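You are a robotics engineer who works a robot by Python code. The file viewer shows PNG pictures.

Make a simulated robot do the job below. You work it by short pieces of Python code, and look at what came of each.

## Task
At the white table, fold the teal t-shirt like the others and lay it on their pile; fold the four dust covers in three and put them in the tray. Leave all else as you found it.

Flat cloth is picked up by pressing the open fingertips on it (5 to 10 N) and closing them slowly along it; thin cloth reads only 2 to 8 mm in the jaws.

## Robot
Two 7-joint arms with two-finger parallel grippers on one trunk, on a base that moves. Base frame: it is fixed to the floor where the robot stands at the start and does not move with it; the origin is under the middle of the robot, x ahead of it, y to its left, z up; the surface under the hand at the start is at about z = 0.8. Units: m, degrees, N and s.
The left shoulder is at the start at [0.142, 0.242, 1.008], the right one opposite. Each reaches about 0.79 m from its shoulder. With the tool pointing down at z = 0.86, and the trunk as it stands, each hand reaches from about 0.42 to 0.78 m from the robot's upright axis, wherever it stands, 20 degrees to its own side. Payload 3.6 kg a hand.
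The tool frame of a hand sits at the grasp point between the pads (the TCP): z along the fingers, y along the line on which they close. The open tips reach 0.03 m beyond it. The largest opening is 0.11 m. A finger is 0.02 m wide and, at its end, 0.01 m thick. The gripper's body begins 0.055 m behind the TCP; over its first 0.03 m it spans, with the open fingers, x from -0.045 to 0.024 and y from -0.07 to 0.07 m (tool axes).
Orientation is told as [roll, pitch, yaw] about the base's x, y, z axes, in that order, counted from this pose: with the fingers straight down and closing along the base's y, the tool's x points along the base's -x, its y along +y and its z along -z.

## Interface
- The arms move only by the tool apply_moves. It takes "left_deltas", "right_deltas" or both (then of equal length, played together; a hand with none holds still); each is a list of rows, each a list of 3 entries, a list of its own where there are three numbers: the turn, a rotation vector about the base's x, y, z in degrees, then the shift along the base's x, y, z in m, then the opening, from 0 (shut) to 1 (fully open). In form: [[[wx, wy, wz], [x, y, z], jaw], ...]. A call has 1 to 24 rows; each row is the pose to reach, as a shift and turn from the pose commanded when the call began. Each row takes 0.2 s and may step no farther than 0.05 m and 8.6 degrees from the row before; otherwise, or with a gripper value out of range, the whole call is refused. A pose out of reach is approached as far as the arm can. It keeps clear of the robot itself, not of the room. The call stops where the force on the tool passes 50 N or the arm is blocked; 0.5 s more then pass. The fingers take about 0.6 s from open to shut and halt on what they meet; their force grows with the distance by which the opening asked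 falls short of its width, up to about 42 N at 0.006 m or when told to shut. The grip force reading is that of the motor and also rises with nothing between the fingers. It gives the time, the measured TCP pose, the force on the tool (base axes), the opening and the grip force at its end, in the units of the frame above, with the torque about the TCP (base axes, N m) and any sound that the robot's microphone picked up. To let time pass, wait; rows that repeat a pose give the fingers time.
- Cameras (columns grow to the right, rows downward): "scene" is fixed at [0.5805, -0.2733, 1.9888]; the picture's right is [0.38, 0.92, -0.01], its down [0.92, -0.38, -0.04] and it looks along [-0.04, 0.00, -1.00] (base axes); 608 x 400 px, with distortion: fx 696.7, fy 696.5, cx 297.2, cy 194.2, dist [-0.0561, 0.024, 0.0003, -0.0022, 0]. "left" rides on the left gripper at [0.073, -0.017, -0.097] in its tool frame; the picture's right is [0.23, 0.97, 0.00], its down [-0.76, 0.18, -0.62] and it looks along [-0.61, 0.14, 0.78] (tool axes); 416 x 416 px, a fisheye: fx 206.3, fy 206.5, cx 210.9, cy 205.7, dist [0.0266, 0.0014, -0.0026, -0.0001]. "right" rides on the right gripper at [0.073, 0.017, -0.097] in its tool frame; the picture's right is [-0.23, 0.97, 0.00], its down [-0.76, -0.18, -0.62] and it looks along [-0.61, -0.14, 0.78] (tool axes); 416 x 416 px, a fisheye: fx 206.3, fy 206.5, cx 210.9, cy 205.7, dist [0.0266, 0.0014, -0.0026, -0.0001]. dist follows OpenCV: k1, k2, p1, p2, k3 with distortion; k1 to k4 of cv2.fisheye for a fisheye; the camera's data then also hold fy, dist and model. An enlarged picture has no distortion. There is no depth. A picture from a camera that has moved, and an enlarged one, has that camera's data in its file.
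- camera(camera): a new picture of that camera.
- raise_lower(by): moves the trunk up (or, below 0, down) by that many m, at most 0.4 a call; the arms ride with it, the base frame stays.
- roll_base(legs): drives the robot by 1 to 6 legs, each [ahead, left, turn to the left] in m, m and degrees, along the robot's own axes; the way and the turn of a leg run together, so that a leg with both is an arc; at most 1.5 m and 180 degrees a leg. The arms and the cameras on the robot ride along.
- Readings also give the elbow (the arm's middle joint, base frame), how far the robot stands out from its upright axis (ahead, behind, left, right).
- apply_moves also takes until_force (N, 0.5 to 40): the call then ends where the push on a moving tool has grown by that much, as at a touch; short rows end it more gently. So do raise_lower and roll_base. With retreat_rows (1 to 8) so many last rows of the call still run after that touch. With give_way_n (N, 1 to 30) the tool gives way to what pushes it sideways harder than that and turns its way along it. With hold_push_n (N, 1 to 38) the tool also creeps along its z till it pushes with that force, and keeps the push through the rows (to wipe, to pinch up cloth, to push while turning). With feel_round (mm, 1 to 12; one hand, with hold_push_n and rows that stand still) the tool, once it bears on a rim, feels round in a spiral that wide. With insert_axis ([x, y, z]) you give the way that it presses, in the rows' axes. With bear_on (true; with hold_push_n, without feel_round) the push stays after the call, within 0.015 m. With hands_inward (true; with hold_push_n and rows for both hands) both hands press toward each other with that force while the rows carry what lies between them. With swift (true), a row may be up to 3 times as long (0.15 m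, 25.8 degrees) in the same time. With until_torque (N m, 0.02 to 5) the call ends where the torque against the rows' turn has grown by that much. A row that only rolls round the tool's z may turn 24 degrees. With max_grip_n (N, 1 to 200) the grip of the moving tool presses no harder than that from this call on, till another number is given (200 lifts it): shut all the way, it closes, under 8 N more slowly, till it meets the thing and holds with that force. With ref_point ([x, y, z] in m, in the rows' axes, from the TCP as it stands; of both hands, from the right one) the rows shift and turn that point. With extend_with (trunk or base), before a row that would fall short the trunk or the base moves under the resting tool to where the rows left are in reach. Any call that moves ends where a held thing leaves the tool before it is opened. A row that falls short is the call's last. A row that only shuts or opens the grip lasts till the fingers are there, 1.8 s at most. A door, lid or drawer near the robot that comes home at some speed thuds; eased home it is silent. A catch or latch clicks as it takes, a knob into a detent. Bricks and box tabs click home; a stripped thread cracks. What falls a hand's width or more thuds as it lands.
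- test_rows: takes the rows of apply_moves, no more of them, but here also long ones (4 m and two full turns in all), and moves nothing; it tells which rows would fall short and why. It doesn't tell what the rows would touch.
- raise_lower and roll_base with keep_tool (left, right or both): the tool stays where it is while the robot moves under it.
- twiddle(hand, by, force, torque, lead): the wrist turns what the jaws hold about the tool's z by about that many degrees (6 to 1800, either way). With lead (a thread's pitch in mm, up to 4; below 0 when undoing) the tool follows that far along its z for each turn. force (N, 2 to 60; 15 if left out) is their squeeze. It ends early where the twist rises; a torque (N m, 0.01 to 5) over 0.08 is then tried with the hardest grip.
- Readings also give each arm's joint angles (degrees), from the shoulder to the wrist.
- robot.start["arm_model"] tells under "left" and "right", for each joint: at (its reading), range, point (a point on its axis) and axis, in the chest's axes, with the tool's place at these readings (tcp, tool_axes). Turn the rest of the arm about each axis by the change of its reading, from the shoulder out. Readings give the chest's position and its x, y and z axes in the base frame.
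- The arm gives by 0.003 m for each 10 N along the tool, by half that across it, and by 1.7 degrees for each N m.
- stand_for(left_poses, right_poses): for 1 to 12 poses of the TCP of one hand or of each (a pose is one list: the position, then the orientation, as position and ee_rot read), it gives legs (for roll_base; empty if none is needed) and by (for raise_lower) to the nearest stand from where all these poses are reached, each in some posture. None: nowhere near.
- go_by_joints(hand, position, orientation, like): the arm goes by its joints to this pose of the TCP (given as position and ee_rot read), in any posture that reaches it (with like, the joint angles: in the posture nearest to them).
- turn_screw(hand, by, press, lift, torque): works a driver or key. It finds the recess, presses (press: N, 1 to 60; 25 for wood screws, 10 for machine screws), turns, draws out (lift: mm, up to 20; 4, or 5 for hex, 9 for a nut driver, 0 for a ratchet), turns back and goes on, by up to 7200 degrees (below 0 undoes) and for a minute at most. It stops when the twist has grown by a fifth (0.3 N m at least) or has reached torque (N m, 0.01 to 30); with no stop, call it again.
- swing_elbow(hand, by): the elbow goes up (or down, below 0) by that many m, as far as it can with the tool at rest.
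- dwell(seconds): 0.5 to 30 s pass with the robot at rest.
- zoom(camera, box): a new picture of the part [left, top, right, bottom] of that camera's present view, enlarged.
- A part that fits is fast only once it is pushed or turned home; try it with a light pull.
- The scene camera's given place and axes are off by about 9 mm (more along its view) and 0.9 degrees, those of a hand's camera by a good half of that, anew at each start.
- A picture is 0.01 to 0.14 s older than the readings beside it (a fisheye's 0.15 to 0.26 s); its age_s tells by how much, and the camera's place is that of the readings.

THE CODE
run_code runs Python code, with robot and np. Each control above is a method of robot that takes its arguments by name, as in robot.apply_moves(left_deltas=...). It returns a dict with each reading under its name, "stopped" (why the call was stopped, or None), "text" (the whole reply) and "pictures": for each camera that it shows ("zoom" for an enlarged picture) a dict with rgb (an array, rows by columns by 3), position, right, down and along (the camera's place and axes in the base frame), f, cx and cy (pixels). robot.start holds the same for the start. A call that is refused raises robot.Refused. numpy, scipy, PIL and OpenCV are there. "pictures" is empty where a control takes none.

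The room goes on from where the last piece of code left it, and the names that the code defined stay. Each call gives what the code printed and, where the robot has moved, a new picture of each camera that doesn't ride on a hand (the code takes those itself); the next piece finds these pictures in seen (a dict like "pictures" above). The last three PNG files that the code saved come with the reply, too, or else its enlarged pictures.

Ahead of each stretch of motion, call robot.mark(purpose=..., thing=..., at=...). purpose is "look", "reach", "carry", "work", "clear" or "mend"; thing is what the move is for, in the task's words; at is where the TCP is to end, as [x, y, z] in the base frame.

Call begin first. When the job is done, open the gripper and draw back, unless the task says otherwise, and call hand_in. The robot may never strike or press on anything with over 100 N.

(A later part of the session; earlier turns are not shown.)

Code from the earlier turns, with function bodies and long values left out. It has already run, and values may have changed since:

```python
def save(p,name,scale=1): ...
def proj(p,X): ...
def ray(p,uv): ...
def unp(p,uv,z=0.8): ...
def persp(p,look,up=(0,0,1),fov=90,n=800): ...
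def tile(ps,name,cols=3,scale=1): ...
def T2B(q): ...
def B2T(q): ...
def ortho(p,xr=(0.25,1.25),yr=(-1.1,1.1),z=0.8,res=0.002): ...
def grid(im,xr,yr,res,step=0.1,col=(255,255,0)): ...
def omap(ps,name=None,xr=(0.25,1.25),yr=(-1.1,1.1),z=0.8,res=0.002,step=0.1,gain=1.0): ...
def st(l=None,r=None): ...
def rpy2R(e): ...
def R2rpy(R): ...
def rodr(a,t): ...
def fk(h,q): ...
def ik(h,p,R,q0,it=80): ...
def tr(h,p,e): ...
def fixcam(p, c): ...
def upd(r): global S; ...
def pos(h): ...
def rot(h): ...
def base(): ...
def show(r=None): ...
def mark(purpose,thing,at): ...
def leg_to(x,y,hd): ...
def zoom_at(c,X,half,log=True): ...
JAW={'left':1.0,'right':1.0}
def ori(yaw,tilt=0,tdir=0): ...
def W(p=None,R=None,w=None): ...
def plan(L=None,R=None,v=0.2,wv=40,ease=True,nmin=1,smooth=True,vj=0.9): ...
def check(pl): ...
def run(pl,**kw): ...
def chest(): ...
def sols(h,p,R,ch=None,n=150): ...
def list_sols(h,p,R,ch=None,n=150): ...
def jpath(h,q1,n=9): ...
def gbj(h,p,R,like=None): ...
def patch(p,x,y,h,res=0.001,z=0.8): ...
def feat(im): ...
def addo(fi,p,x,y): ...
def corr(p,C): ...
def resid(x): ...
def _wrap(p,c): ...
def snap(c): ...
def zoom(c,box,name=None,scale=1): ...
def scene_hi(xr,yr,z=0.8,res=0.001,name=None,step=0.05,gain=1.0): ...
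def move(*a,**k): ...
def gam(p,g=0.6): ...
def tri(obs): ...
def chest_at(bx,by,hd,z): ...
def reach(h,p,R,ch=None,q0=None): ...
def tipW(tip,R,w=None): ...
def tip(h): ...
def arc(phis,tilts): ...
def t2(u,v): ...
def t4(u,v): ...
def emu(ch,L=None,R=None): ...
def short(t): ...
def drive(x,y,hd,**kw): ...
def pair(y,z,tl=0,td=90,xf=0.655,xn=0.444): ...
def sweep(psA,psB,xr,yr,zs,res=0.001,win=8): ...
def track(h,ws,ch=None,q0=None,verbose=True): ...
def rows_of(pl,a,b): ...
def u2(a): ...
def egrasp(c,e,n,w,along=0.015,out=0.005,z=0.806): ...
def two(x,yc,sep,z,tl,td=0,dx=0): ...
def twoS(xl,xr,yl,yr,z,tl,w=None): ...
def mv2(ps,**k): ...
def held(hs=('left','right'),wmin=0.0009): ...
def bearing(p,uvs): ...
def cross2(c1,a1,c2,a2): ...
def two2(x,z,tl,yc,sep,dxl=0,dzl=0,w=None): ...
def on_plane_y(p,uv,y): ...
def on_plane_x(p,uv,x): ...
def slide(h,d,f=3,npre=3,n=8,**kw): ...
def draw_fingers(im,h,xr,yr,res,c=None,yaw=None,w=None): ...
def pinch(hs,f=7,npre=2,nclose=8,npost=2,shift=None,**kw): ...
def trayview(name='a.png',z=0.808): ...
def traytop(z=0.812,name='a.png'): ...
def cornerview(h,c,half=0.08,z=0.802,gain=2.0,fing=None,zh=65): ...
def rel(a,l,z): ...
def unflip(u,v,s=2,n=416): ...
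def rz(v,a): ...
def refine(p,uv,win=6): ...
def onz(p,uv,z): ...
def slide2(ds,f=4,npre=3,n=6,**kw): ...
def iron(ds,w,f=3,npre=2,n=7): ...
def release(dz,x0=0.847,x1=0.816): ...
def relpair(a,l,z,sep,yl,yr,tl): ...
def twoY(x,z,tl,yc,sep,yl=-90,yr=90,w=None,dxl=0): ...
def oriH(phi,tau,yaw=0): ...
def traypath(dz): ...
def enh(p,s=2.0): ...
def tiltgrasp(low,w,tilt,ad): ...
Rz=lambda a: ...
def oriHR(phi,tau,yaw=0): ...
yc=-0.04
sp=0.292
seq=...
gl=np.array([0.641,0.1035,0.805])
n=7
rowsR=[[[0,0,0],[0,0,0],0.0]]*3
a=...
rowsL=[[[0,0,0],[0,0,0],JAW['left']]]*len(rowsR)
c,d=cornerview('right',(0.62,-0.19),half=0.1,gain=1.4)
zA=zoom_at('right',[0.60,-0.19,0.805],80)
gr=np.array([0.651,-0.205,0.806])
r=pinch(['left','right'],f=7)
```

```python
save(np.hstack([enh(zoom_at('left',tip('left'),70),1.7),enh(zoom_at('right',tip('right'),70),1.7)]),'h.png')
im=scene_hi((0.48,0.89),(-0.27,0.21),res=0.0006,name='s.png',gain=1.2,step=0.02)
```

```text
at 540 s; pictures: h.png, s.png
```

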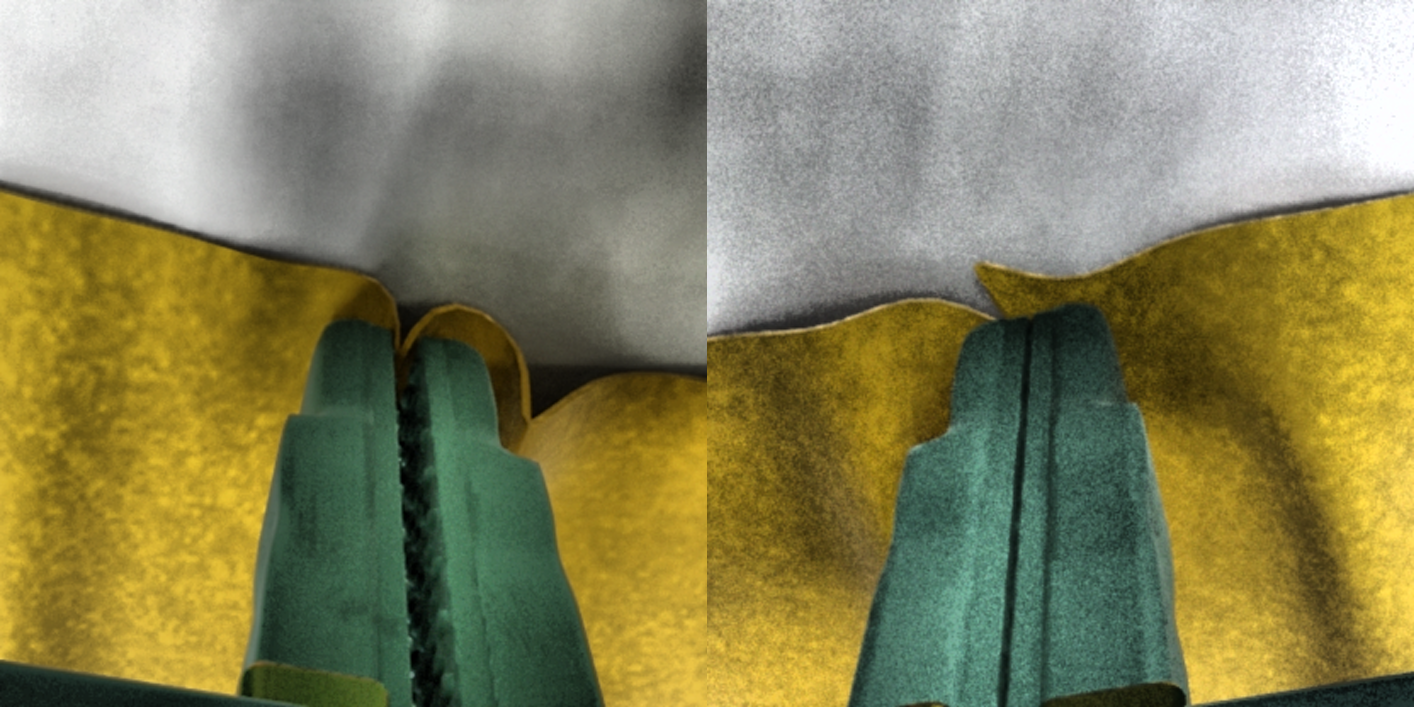

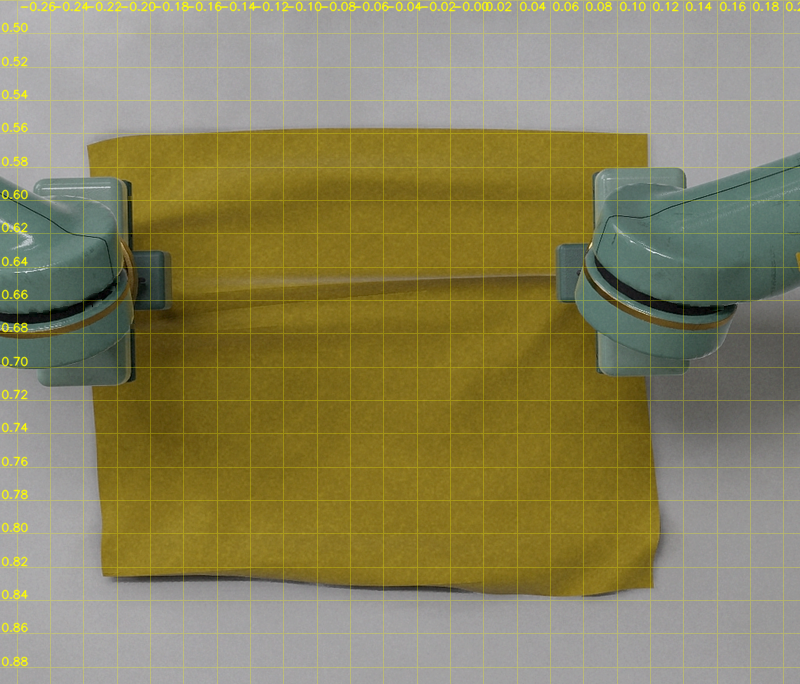

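```python
mark('mend','yellow dust cover',[0.657,-0.205,0.865])
r=move(None,[tipW([0.652,-0.205,0.82],ori(91),0.004),tipW([0.657,-0.205,0.838],ori(91),0.044)],v=0.08)
c,d=cornerview('right',(0.655,-0.195),half=0.06,gain=1.4); zA=zoom_at('right',[0.657,-0.205,0.805],60)
tile([c,enh(zA,1.35)],'cv.png',2,1.3)
```

```text
at 542 s; pictures: scene, cv.png
```

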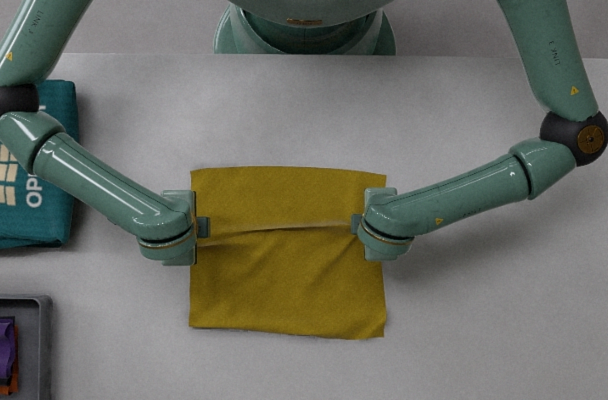

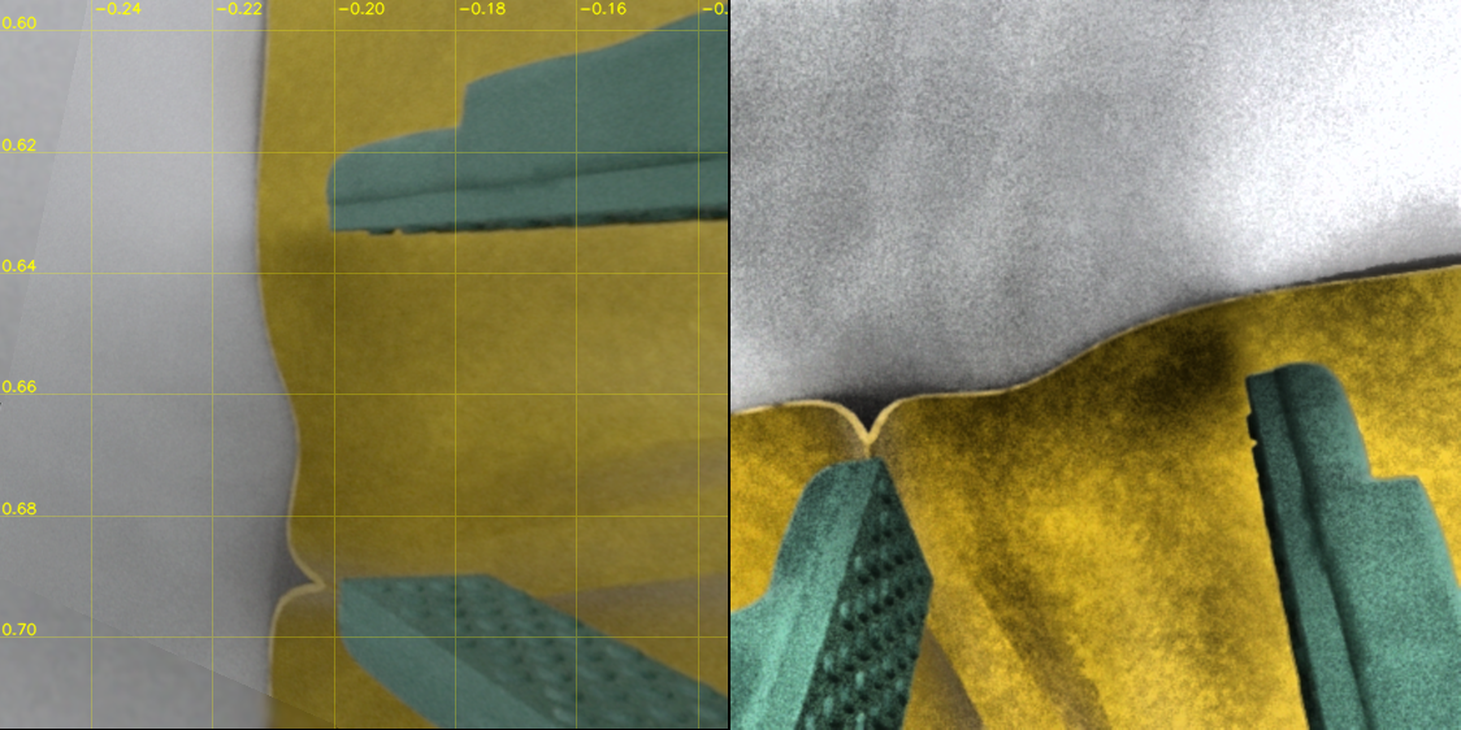

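```python
zs=zoom_at('scene',[0.56,-0.2,0.801],30); g=zs['rgb'].astype(int); m=(g[...,0]-g[...,2])>40
im=omap([zs],None,(0.52,0.60),(-0.23,-0.13),z=0.801,res=0.0005,step=0); mm=(im[...,0].astype(int)-im[...,2])>40
print([round(0.52+0.0005*np.argmax(mm[:,j]),4) for j in range(40,200,30)])
gr=np.array([0.657,-0.198,0.806])
move(None,[tipW(gr+[0,0,0.016],ori(91),0.039),tipW(gr,ori(91),0.039)],v=0.08)
mark('work','yellow dust cover',gr+[0,0,0.025])
r=pinch(['right'],f=7); show(r)
save(np.hstack([enh(zoom_at('left',tip('left'),70),1.5),enh(zoom_at('right',tip('right'),70),1.5)]),'h.png')
im=scene_hi((0.48,0.89),(-0.27,0.21),res=0.0007,name='s.png',gain=1.2,step=0.02)
```

```text
[np.float64(0.52), np.float64(0.555), np.float64(0.5525), np.float64(0.5515), np.float64(0.551), np.float64(0.55)]
left [0.6413 0.1027 0.8317] [  0.   -0.1 -89.1] w 0.0028 g 5.2 F [-0.3 -0.9  7.4] q [  80   32  -80  102  108 -112   16] elb [0.51 0.36 1.02]
right [ 0.6574 -0.1971  0.8328] [ 0.1 -0.2 91. ] w 0.0025 g 42.7 F [-1.3  1.1  7.1] q [  77   36  -74   98  108 -114    4] elb [ 0.48 -0.43  1.02]
base [ 0.147 -0.017 -1.2  ] chest [ 0.222 -0.016  1.124] pitch 12.0 travel [-0.238, 0.525] out [0.57, 0.3, 0.45, 0.47] t 545.8
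at 546 s; pictures: scene, h.png, s.png
```

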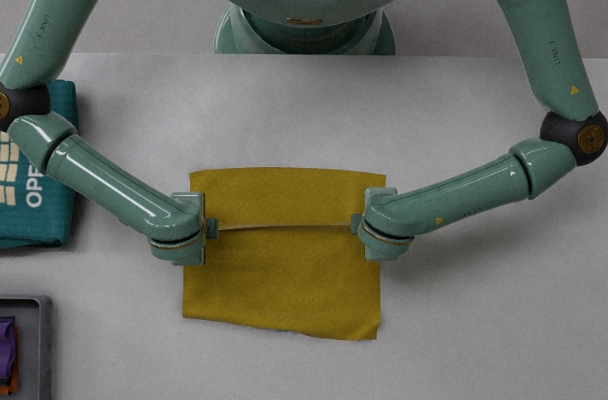

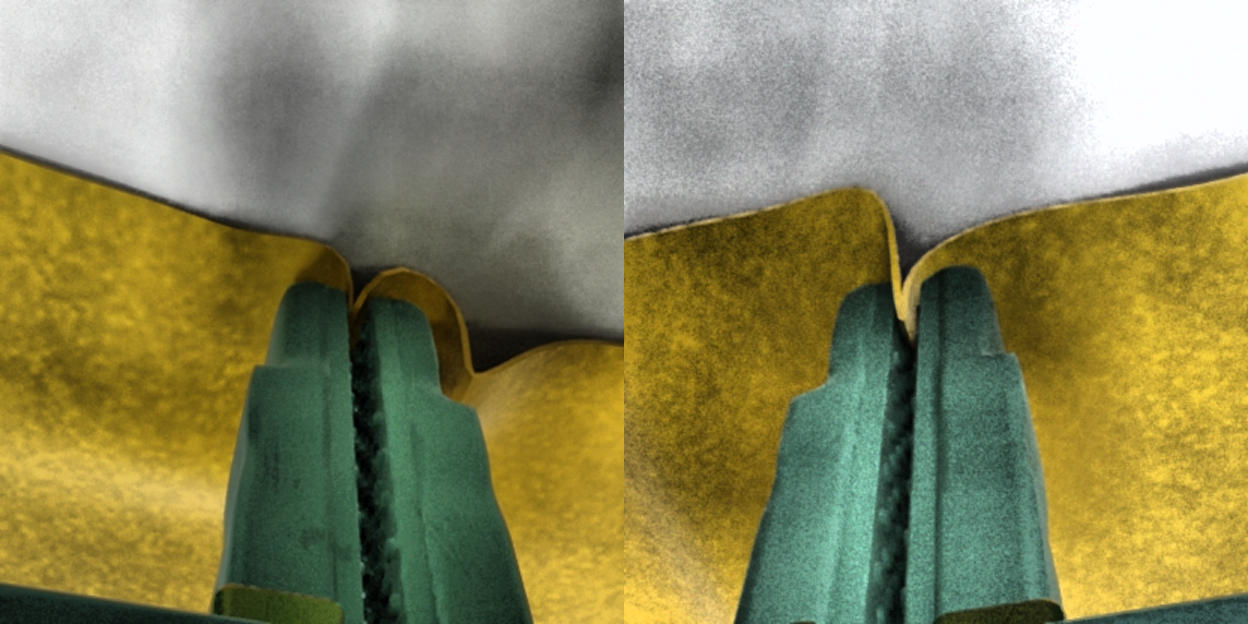

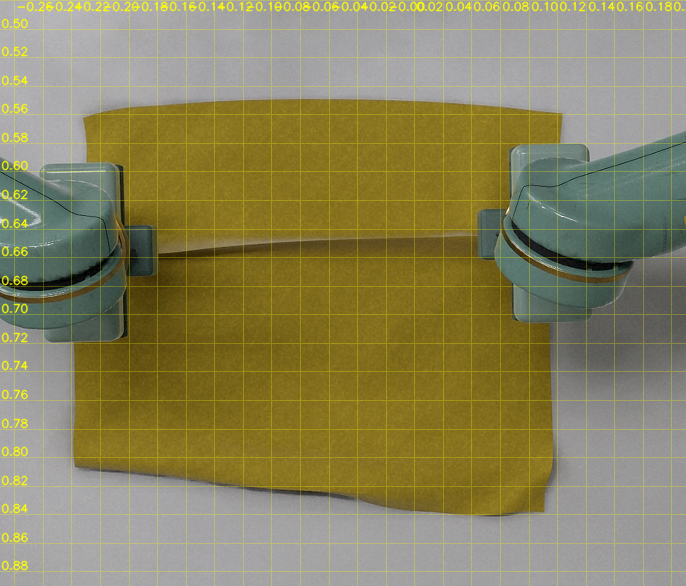

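```python
mark('mend','yellow dust cover',[0.664,-0.203,0.86])
r=iron({'right':[0.03,-0.002,0]},0.06,f=4,npre=1,n=8)
r=move(None,[tipW([0.68,-0.201,0.818],ori(91),0.056),tipW([0.665,-0.203,0.832],ori(91),0.044)],v=0.08)
c,d=cornerview('right',(0.63,-0.195),half=0.1,gain=1.4); zA=zoom_at('right',[0.66,-0.205,0.805],75)
tile([c,enh(zA,1.35)],'cv.png',2,1.3)
im=scene_hi((0.48,0.89),(-0.27,0.21),res=0.0007,name='s.png',gain=1.2,step=0.02)
```

```text
at 549 s; pictures: scene, cv.png, s.png
```

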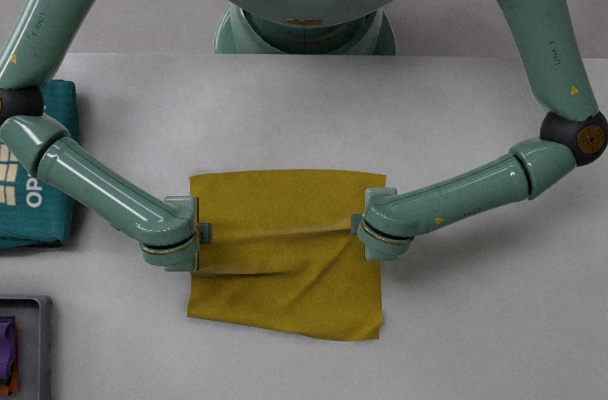

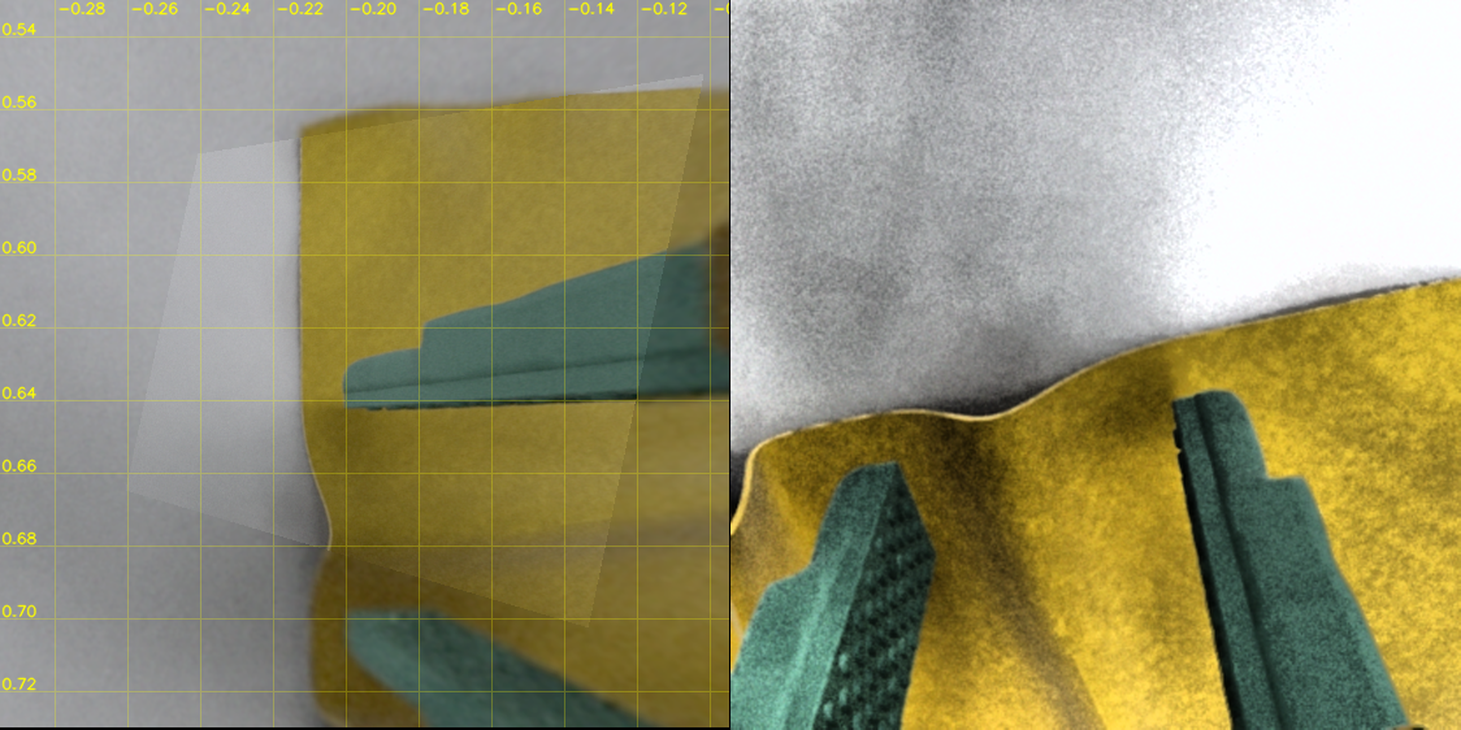

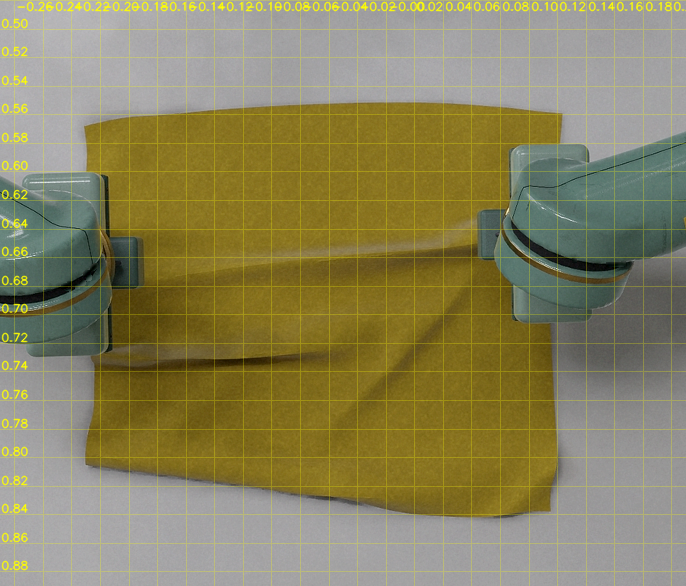

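```python
gr=np.array([0.6635,-0.196,0.806])
move(None,[tipW(gr+[0,0,0.012],ori(91),0.043),tipW(gr,ori(91),0.043)],v=0.08)
mark('work','yellow dust cover',gr+[0,0,0.025])
r=pinch(['right'],f=9); show(r)
save(np.hstack([enh(zoom_at('left',tip('left'),70),1.5),enh(zoom_at('right',tip('right'),70),1.5)]),'h.png')
im=scene_hi((0.48,0.89),(-0.27,0.21),res=0.0007,name='s.png',gain=1.2,step=0.02)
```

```text
left [0.6413 0.1027 0.8317] [  0.1  -0.1 -89. ] w 0.0028 g 5.7 F [ 0.1 -0.7  7. ] q [  80   32  -80  102  108 -112   16] elb [0.51 0.36 1.02]
right [ 0.6644 -0.1954  0.8325] [ 0.3 -0.3 90.8] w 0.0028 g 8.8 F [-2.3 -0.3  9.4] q [  78   35  -74   96  109 -114    3] elb [ 0.48 -0.42  1.02]
base [ 0.147 -0.017 -1.2  ] chest [ 0.222 -0.016  1.124] pitch 12.0 travel [-0.238, 0.525] out [0.58, 0.3, 0.45, 0.47] t 559.0
at 559 s; pictures: scene, h.png, s.png
```

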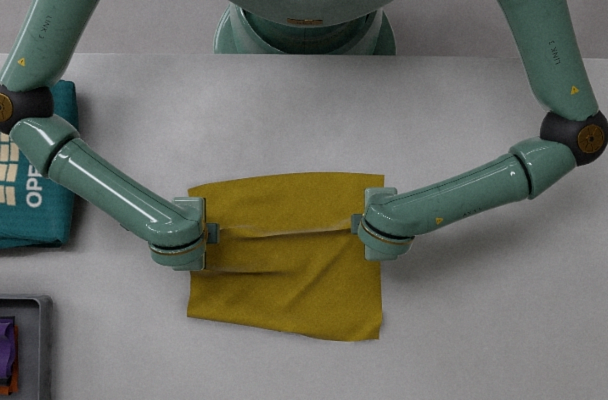

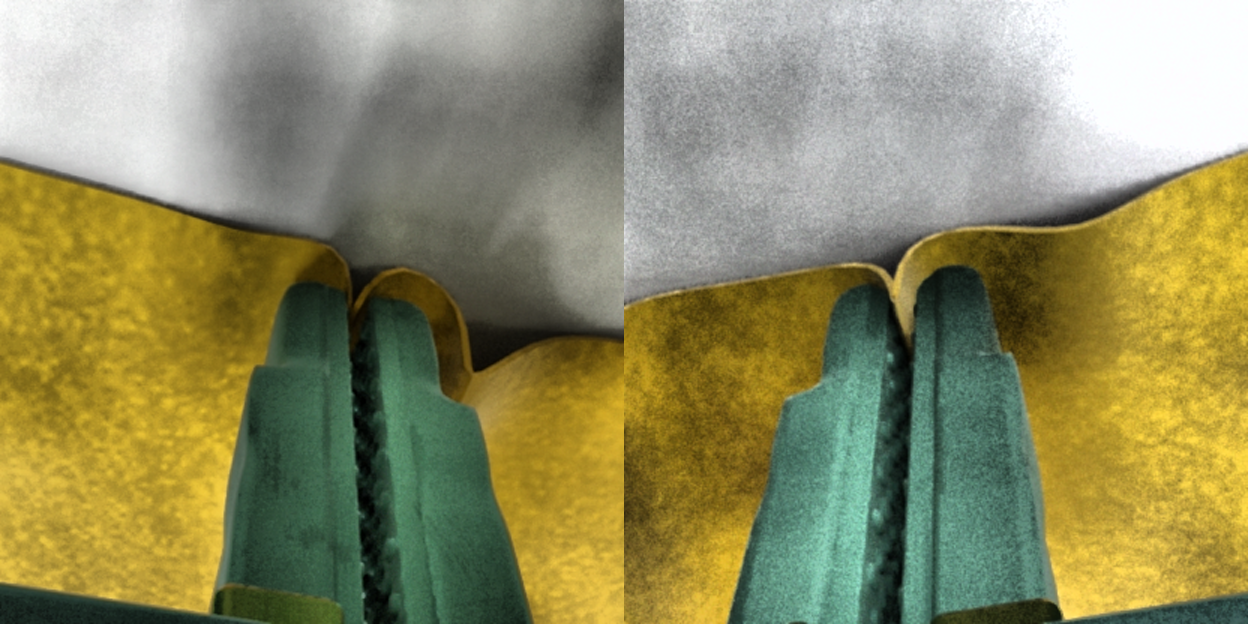

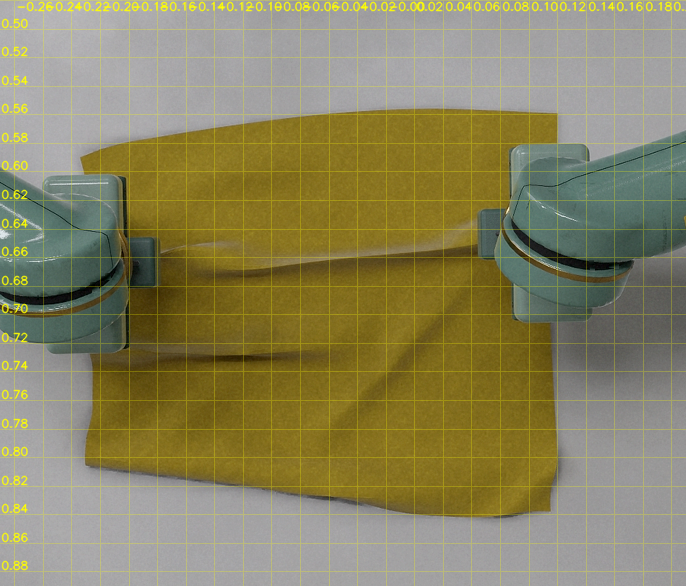

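```python
sp=0.302
mark('carry','yellow dust cover',[0.734,-0.11,1.15])
r=mv2([two2(0.66,0.87,0,-0.05,0.30),two2(0.712,1.0,2,-0.08,sp),two2(0.736,1.12,3,-0.11,sp)],v=0.2); held(); show(r)
save(np.hstack([gam(zoom_at('left',tip('left')-[0,0,0.15],70),0.7),gam(zoom_at('right',tip('right')-[0,0,0.15],70),0.7)]),'h.png')
save(gam(zoom_at('scene',[0.736,-0.11,1.05],100),0.8),'zs.png')
```

```text
left [0.7341 0.0411 1.1477] [  2.7   0.  -90. ] w 0.0028 g 4.9 F [-0.2 -0.2  0. ] q [ 122    9  -81   57  152 -140   16] elb [0.54 0.24 1.23]
right [ 0.7344 -0.2614  1.1461] [-3.2  0.3 90.2] w 0.0028 g 8.2 F [-0.4 -0.2  0.2] q [ 122   31  -83   67  153 -142    3] elb [ 0.5  -0.4   1.22]
base [ 0.147 -0.017 -1.2  ] chest [ 0.224 -0.016  1.124] pitch 12.1 travel [-0.238, 0.525] out [0.65, 0.3, 0.34, 0.44] t 562.2
at 563 s; pictures: scene, h.png, zs.png
```

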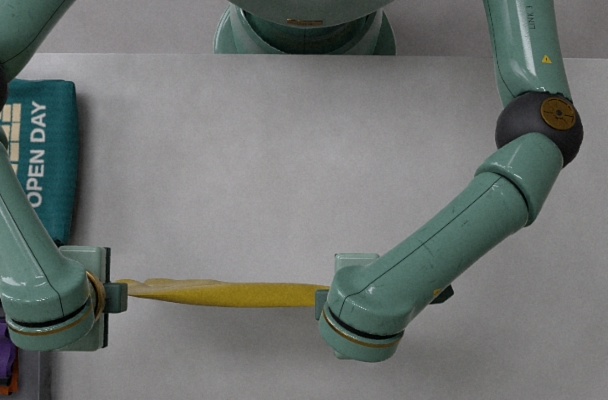

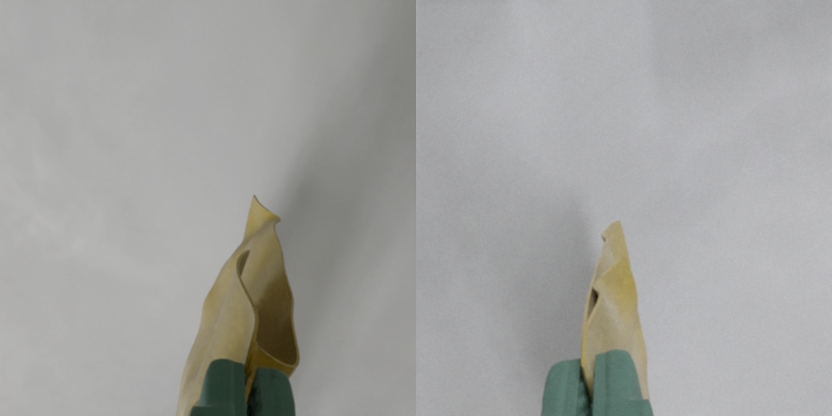

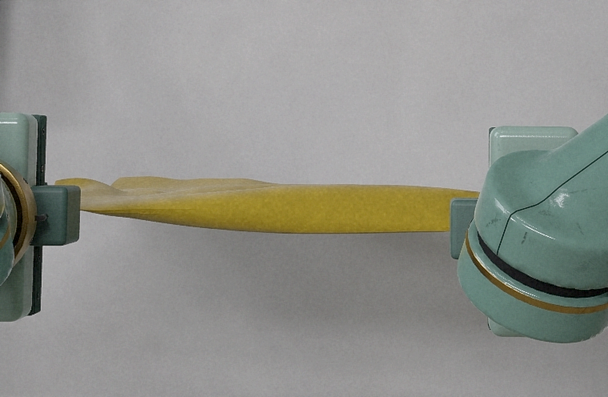

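```python
save(np.hstack([enh(zoom_at('left',tip('left')-[0,0,0.17],28),1.8),enh(zoom_at('right',tip('right')-[0,0,0.17],28),1.8)]),'h.png')
```

```text
at 563 s; pictures: h.png
```

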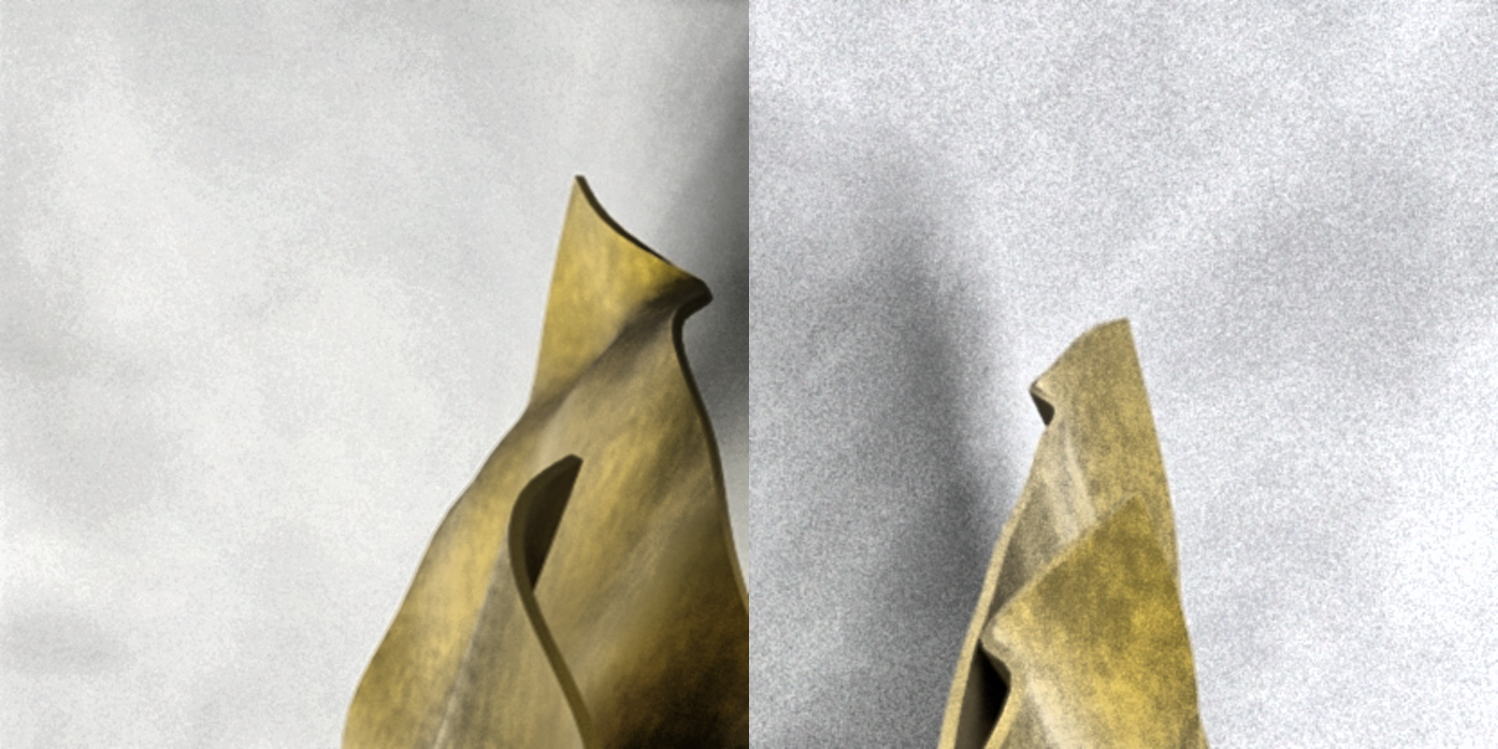

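```python
mark('carry','yellow dust cover',[0.792,-0.668,1.15])
r=drive(0.206,-0.578,0); held(); show(r)
print(tip('left'),tip('right'))
traytop(0.828)
```

```text
left [ 0.7897 -0.5153  1.1478] [  2.7   0.  -88.7] w 0.0028 g 4.3 F [-0.3 -0.3  0.3] q [ 122    9  -81   57  152 -140   16] elb [ 0.59 -0.32  1.23]
right [ 0.7967 -0.8175  1.146 ] [-3.2  0.2 91.5] w 0.0028 g 8.9 F [-0.5  0.1  0.1] q [ 122   31  -83   67  153 -142    3] elb [ 0.56 -0.96  1.22]
base [ 0.205 -0.584 -0.3  ] chest [ 0.28  -0.584  1.124] pitch 12.1 travel [-0.237, 0.526] out [0.65, 0.3, 0.33, 0.44] t 567.1
[ 0.79109709 -0.51526091  1.1178333 ] [ 0.79837811 -0.81752854  1.11604696]
at 568 s; pictures: scene, a.png
```

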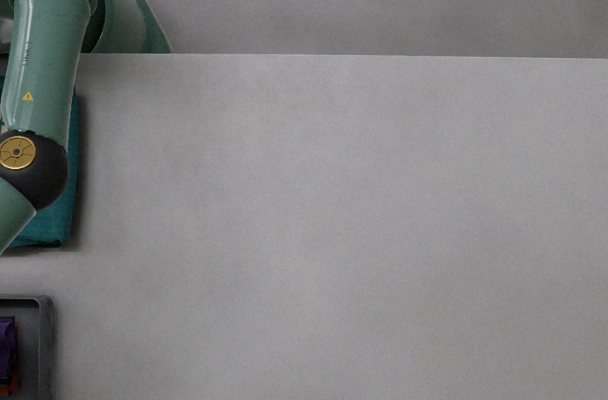

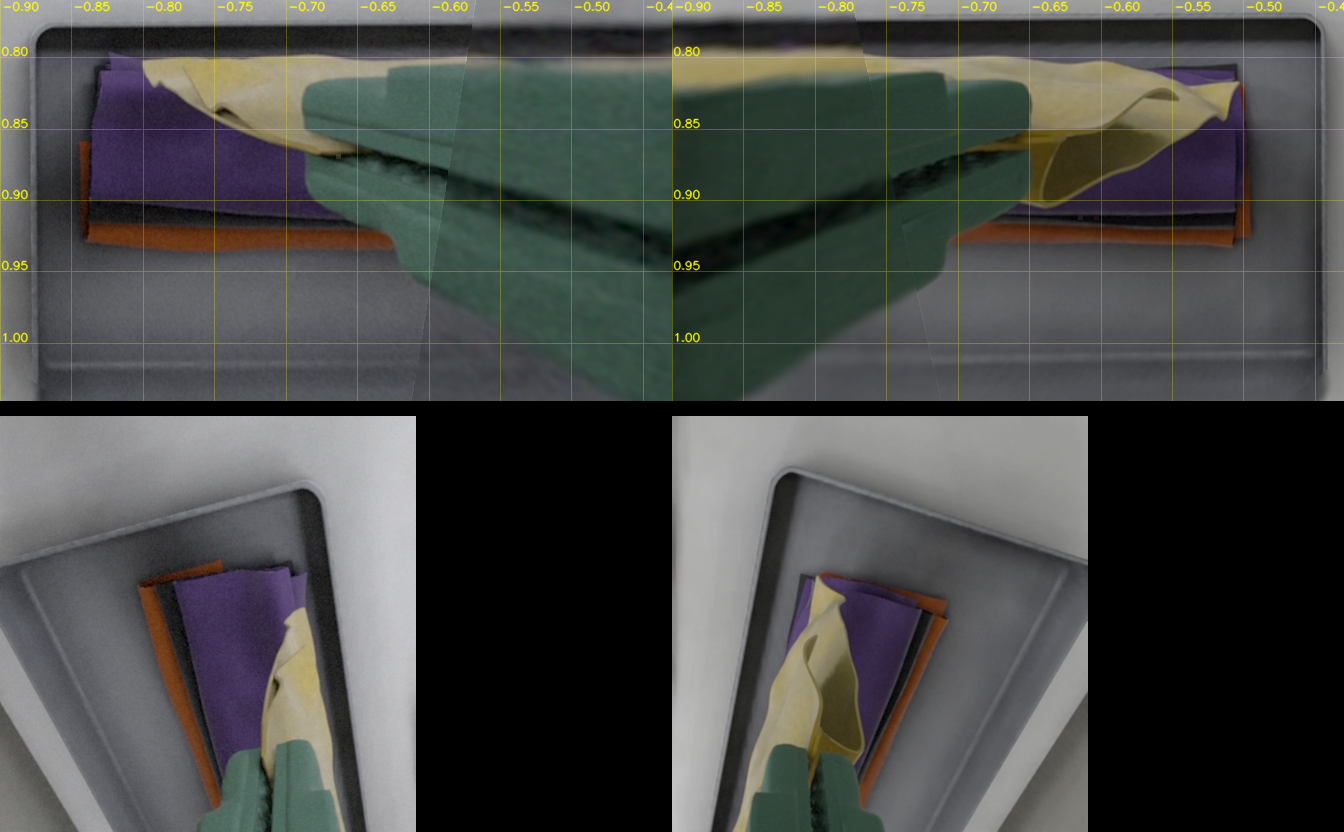

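```python
yc=-0.674; sp=0.303; dz=0.023
seq=[two2(x,z+dz,tl,yc,sp) for x,z,tl in [(0.818,1.036,3),(0.837,1.012,5),(0.893,0.962,14),(0.960,0.899,27),(0.908,0.885,24),(0.864,0.854,19),(0.838,0.824,14)]]
mark('work','yellow dust cover',[0.831,yc,0.876])
r=mv2(seq,v=0.14); held(); show(r)
trayview(z=0.832)
zr=zoom_at('right',[0.87,-0.825,0.84],62); zl=zoom_at('left',[0.87,-0.508,0.84],62)
save(np.hstack([enh(z_,1.9) for z_ in (zr,zl)]),'h.png')
```

```text
left [ 0.8305 -0.5219  0.876 ] [ 14.    0.  -89.9] w 0.0028 g 3.9 F [ 0.3 -0.3 -0.1] q [  90   14  -82   72   97 -101   -1] elb [ 0.6  -0.29  1.06]
right [ 0.8304 -0.8253  0.876 ] [-14.3   0.1  89.9] w 0.0028 g 7.7 F [ 0.1 -0.1  0.3] q [  83   38  -71   83   96 -102  -16] elb [ 0.55 -1.    1.04]
base [ 0.205 -0.583 -0.3  ] chest [ 0.281 -0.583  1.124] pitch 12.1 travel [-0.237, 0.526] out [0.67, 0.3, 0.36, 0.48] t 571.6
at 572 s; pictures: scene, a.png, h.png
```

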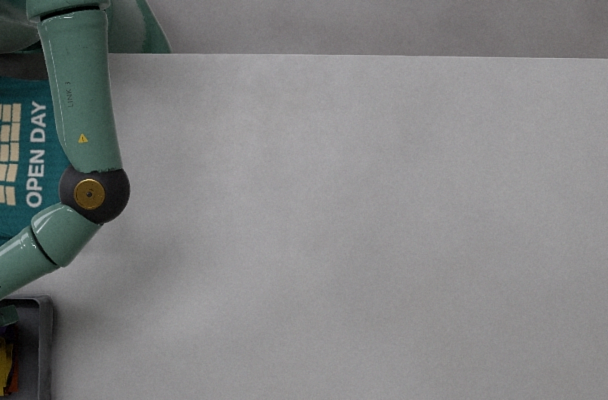

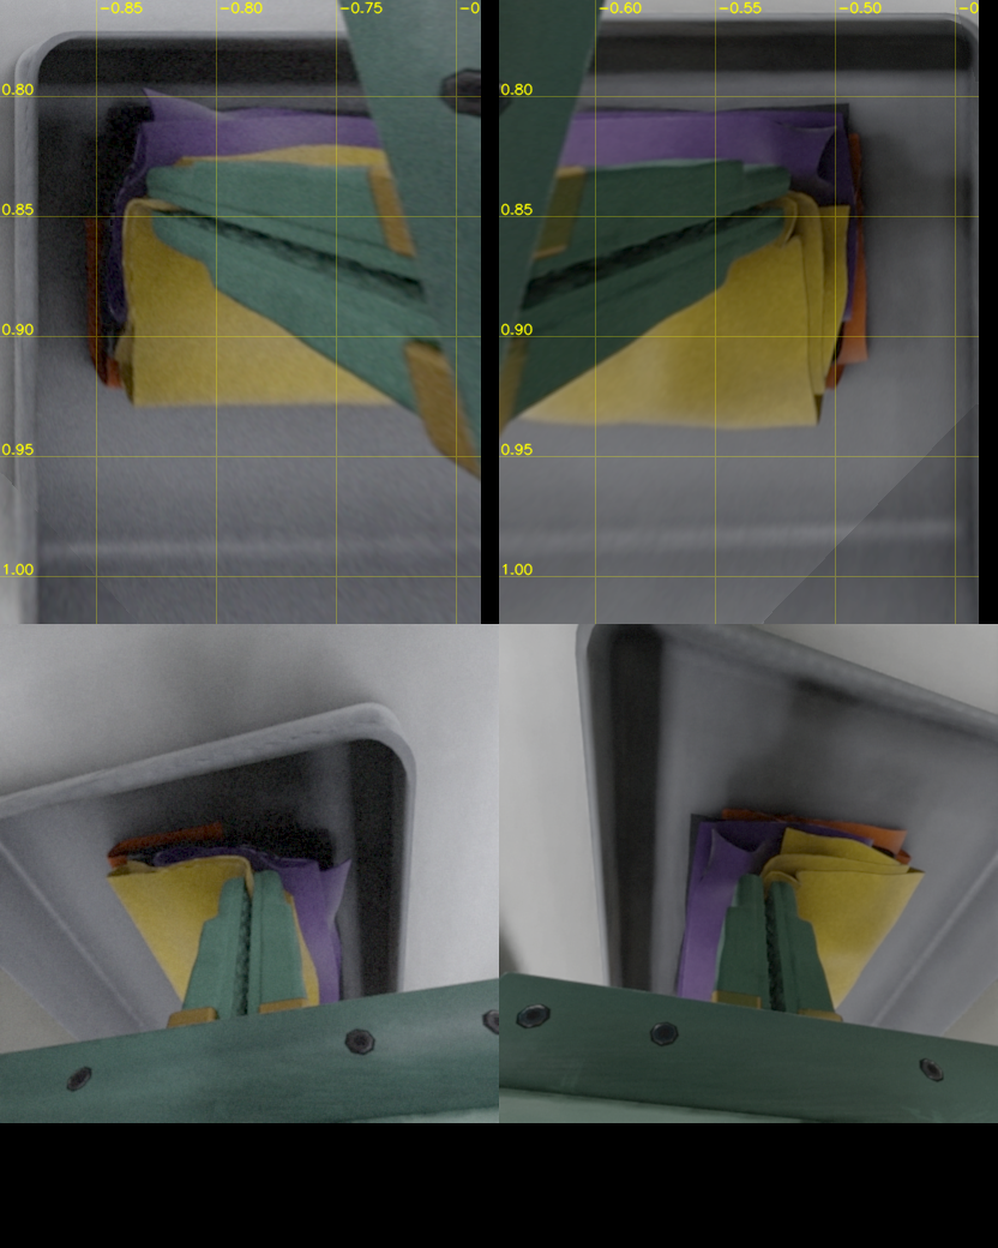

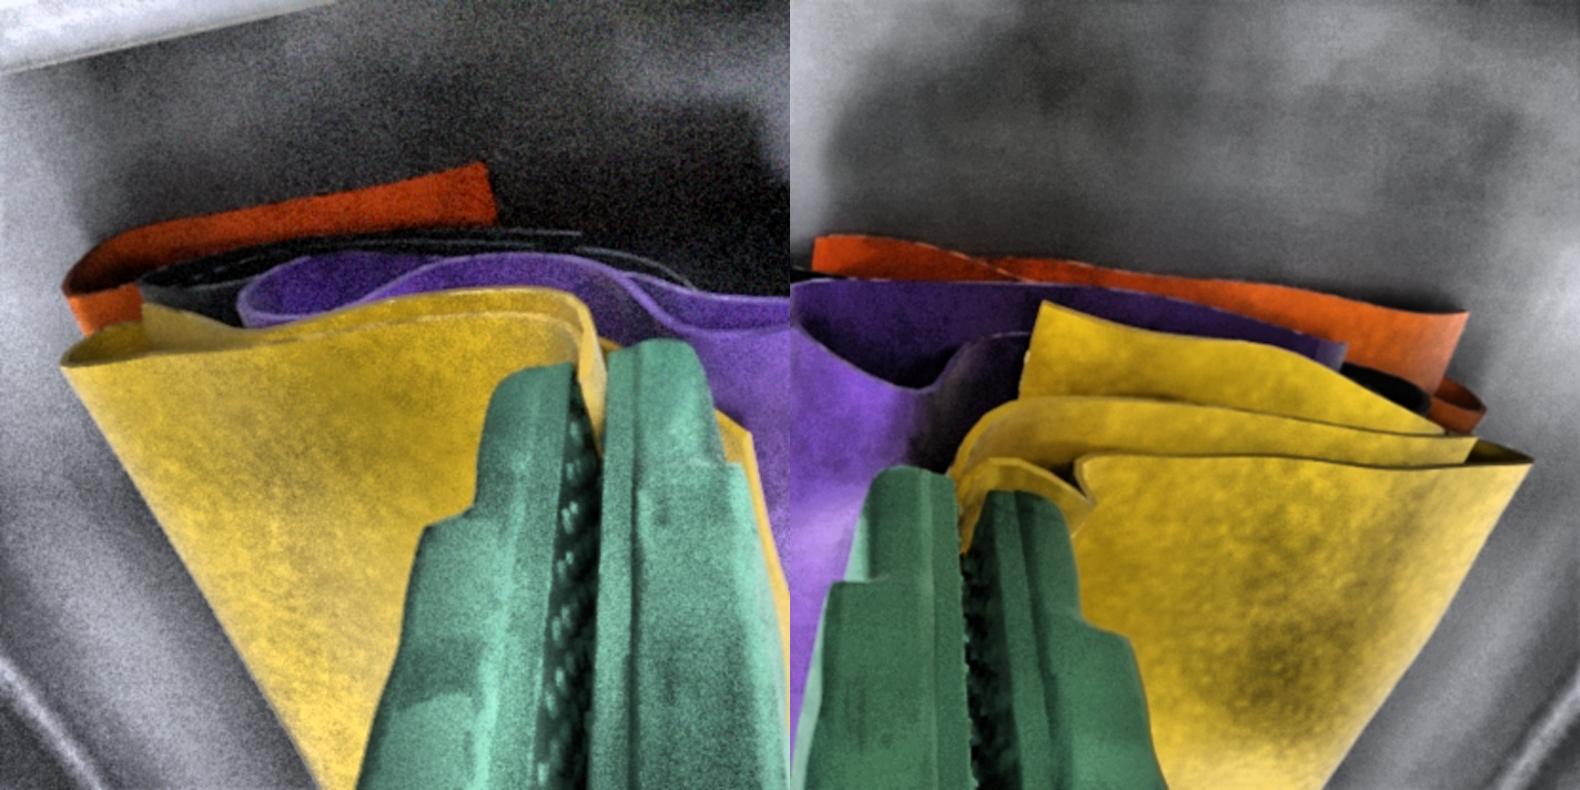

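```python
seq=[two2(0.838,0.842,12,yc,sp,w=0.016),two2(0.812,0.838,1,yc,sp),two2(0.816,0.90,2,yc,sp+0.01,w=0.03),two2(0.80,0.98,3,-0.66,0.32,w=0.044)]
mark('clear','yellow dust cover',[0.80,-0.66,1.01])
r=mv2(seq,v=0.12); show(r)
traytop(0.836)
a=zoom_at('right',[0.86,-0.76,0.835],60); b=zoom_at('left',[0.86,-0.56,0.835],60)
save(np.hstack([enh(z_,1.8) for z_ in (a,b)]),'h.png')
```

```text
left [ 0.7987 -0.4993  1.0102] [  2.9  -0.2 -90. ] w 0.0446 g 0.0 F [-0.1 -0.   0. ] q [ 106   17  -80   72  130 -123    8] elb [ 0.61 -0.28  1.14]
right [ 0.799  -0.8192  1.0102] [-2.7  0.1 90.2] w 0.045 g 0.1 F [-0.3 -0.1  0. ] q [ 103   37  -77   80  132 -128   -2] elb [ 0.57 -0.99  1.13]
base [ 0.205 -0.583 -0.3  ] chest [ 0.28  -0.583  1.124] pitch 12.1 travel [-0.237, 0.526] out [0.65, 0.3, 0.38, 0.48] t 574.4
at 574 s; pictures: scene, a.png, h.png
```

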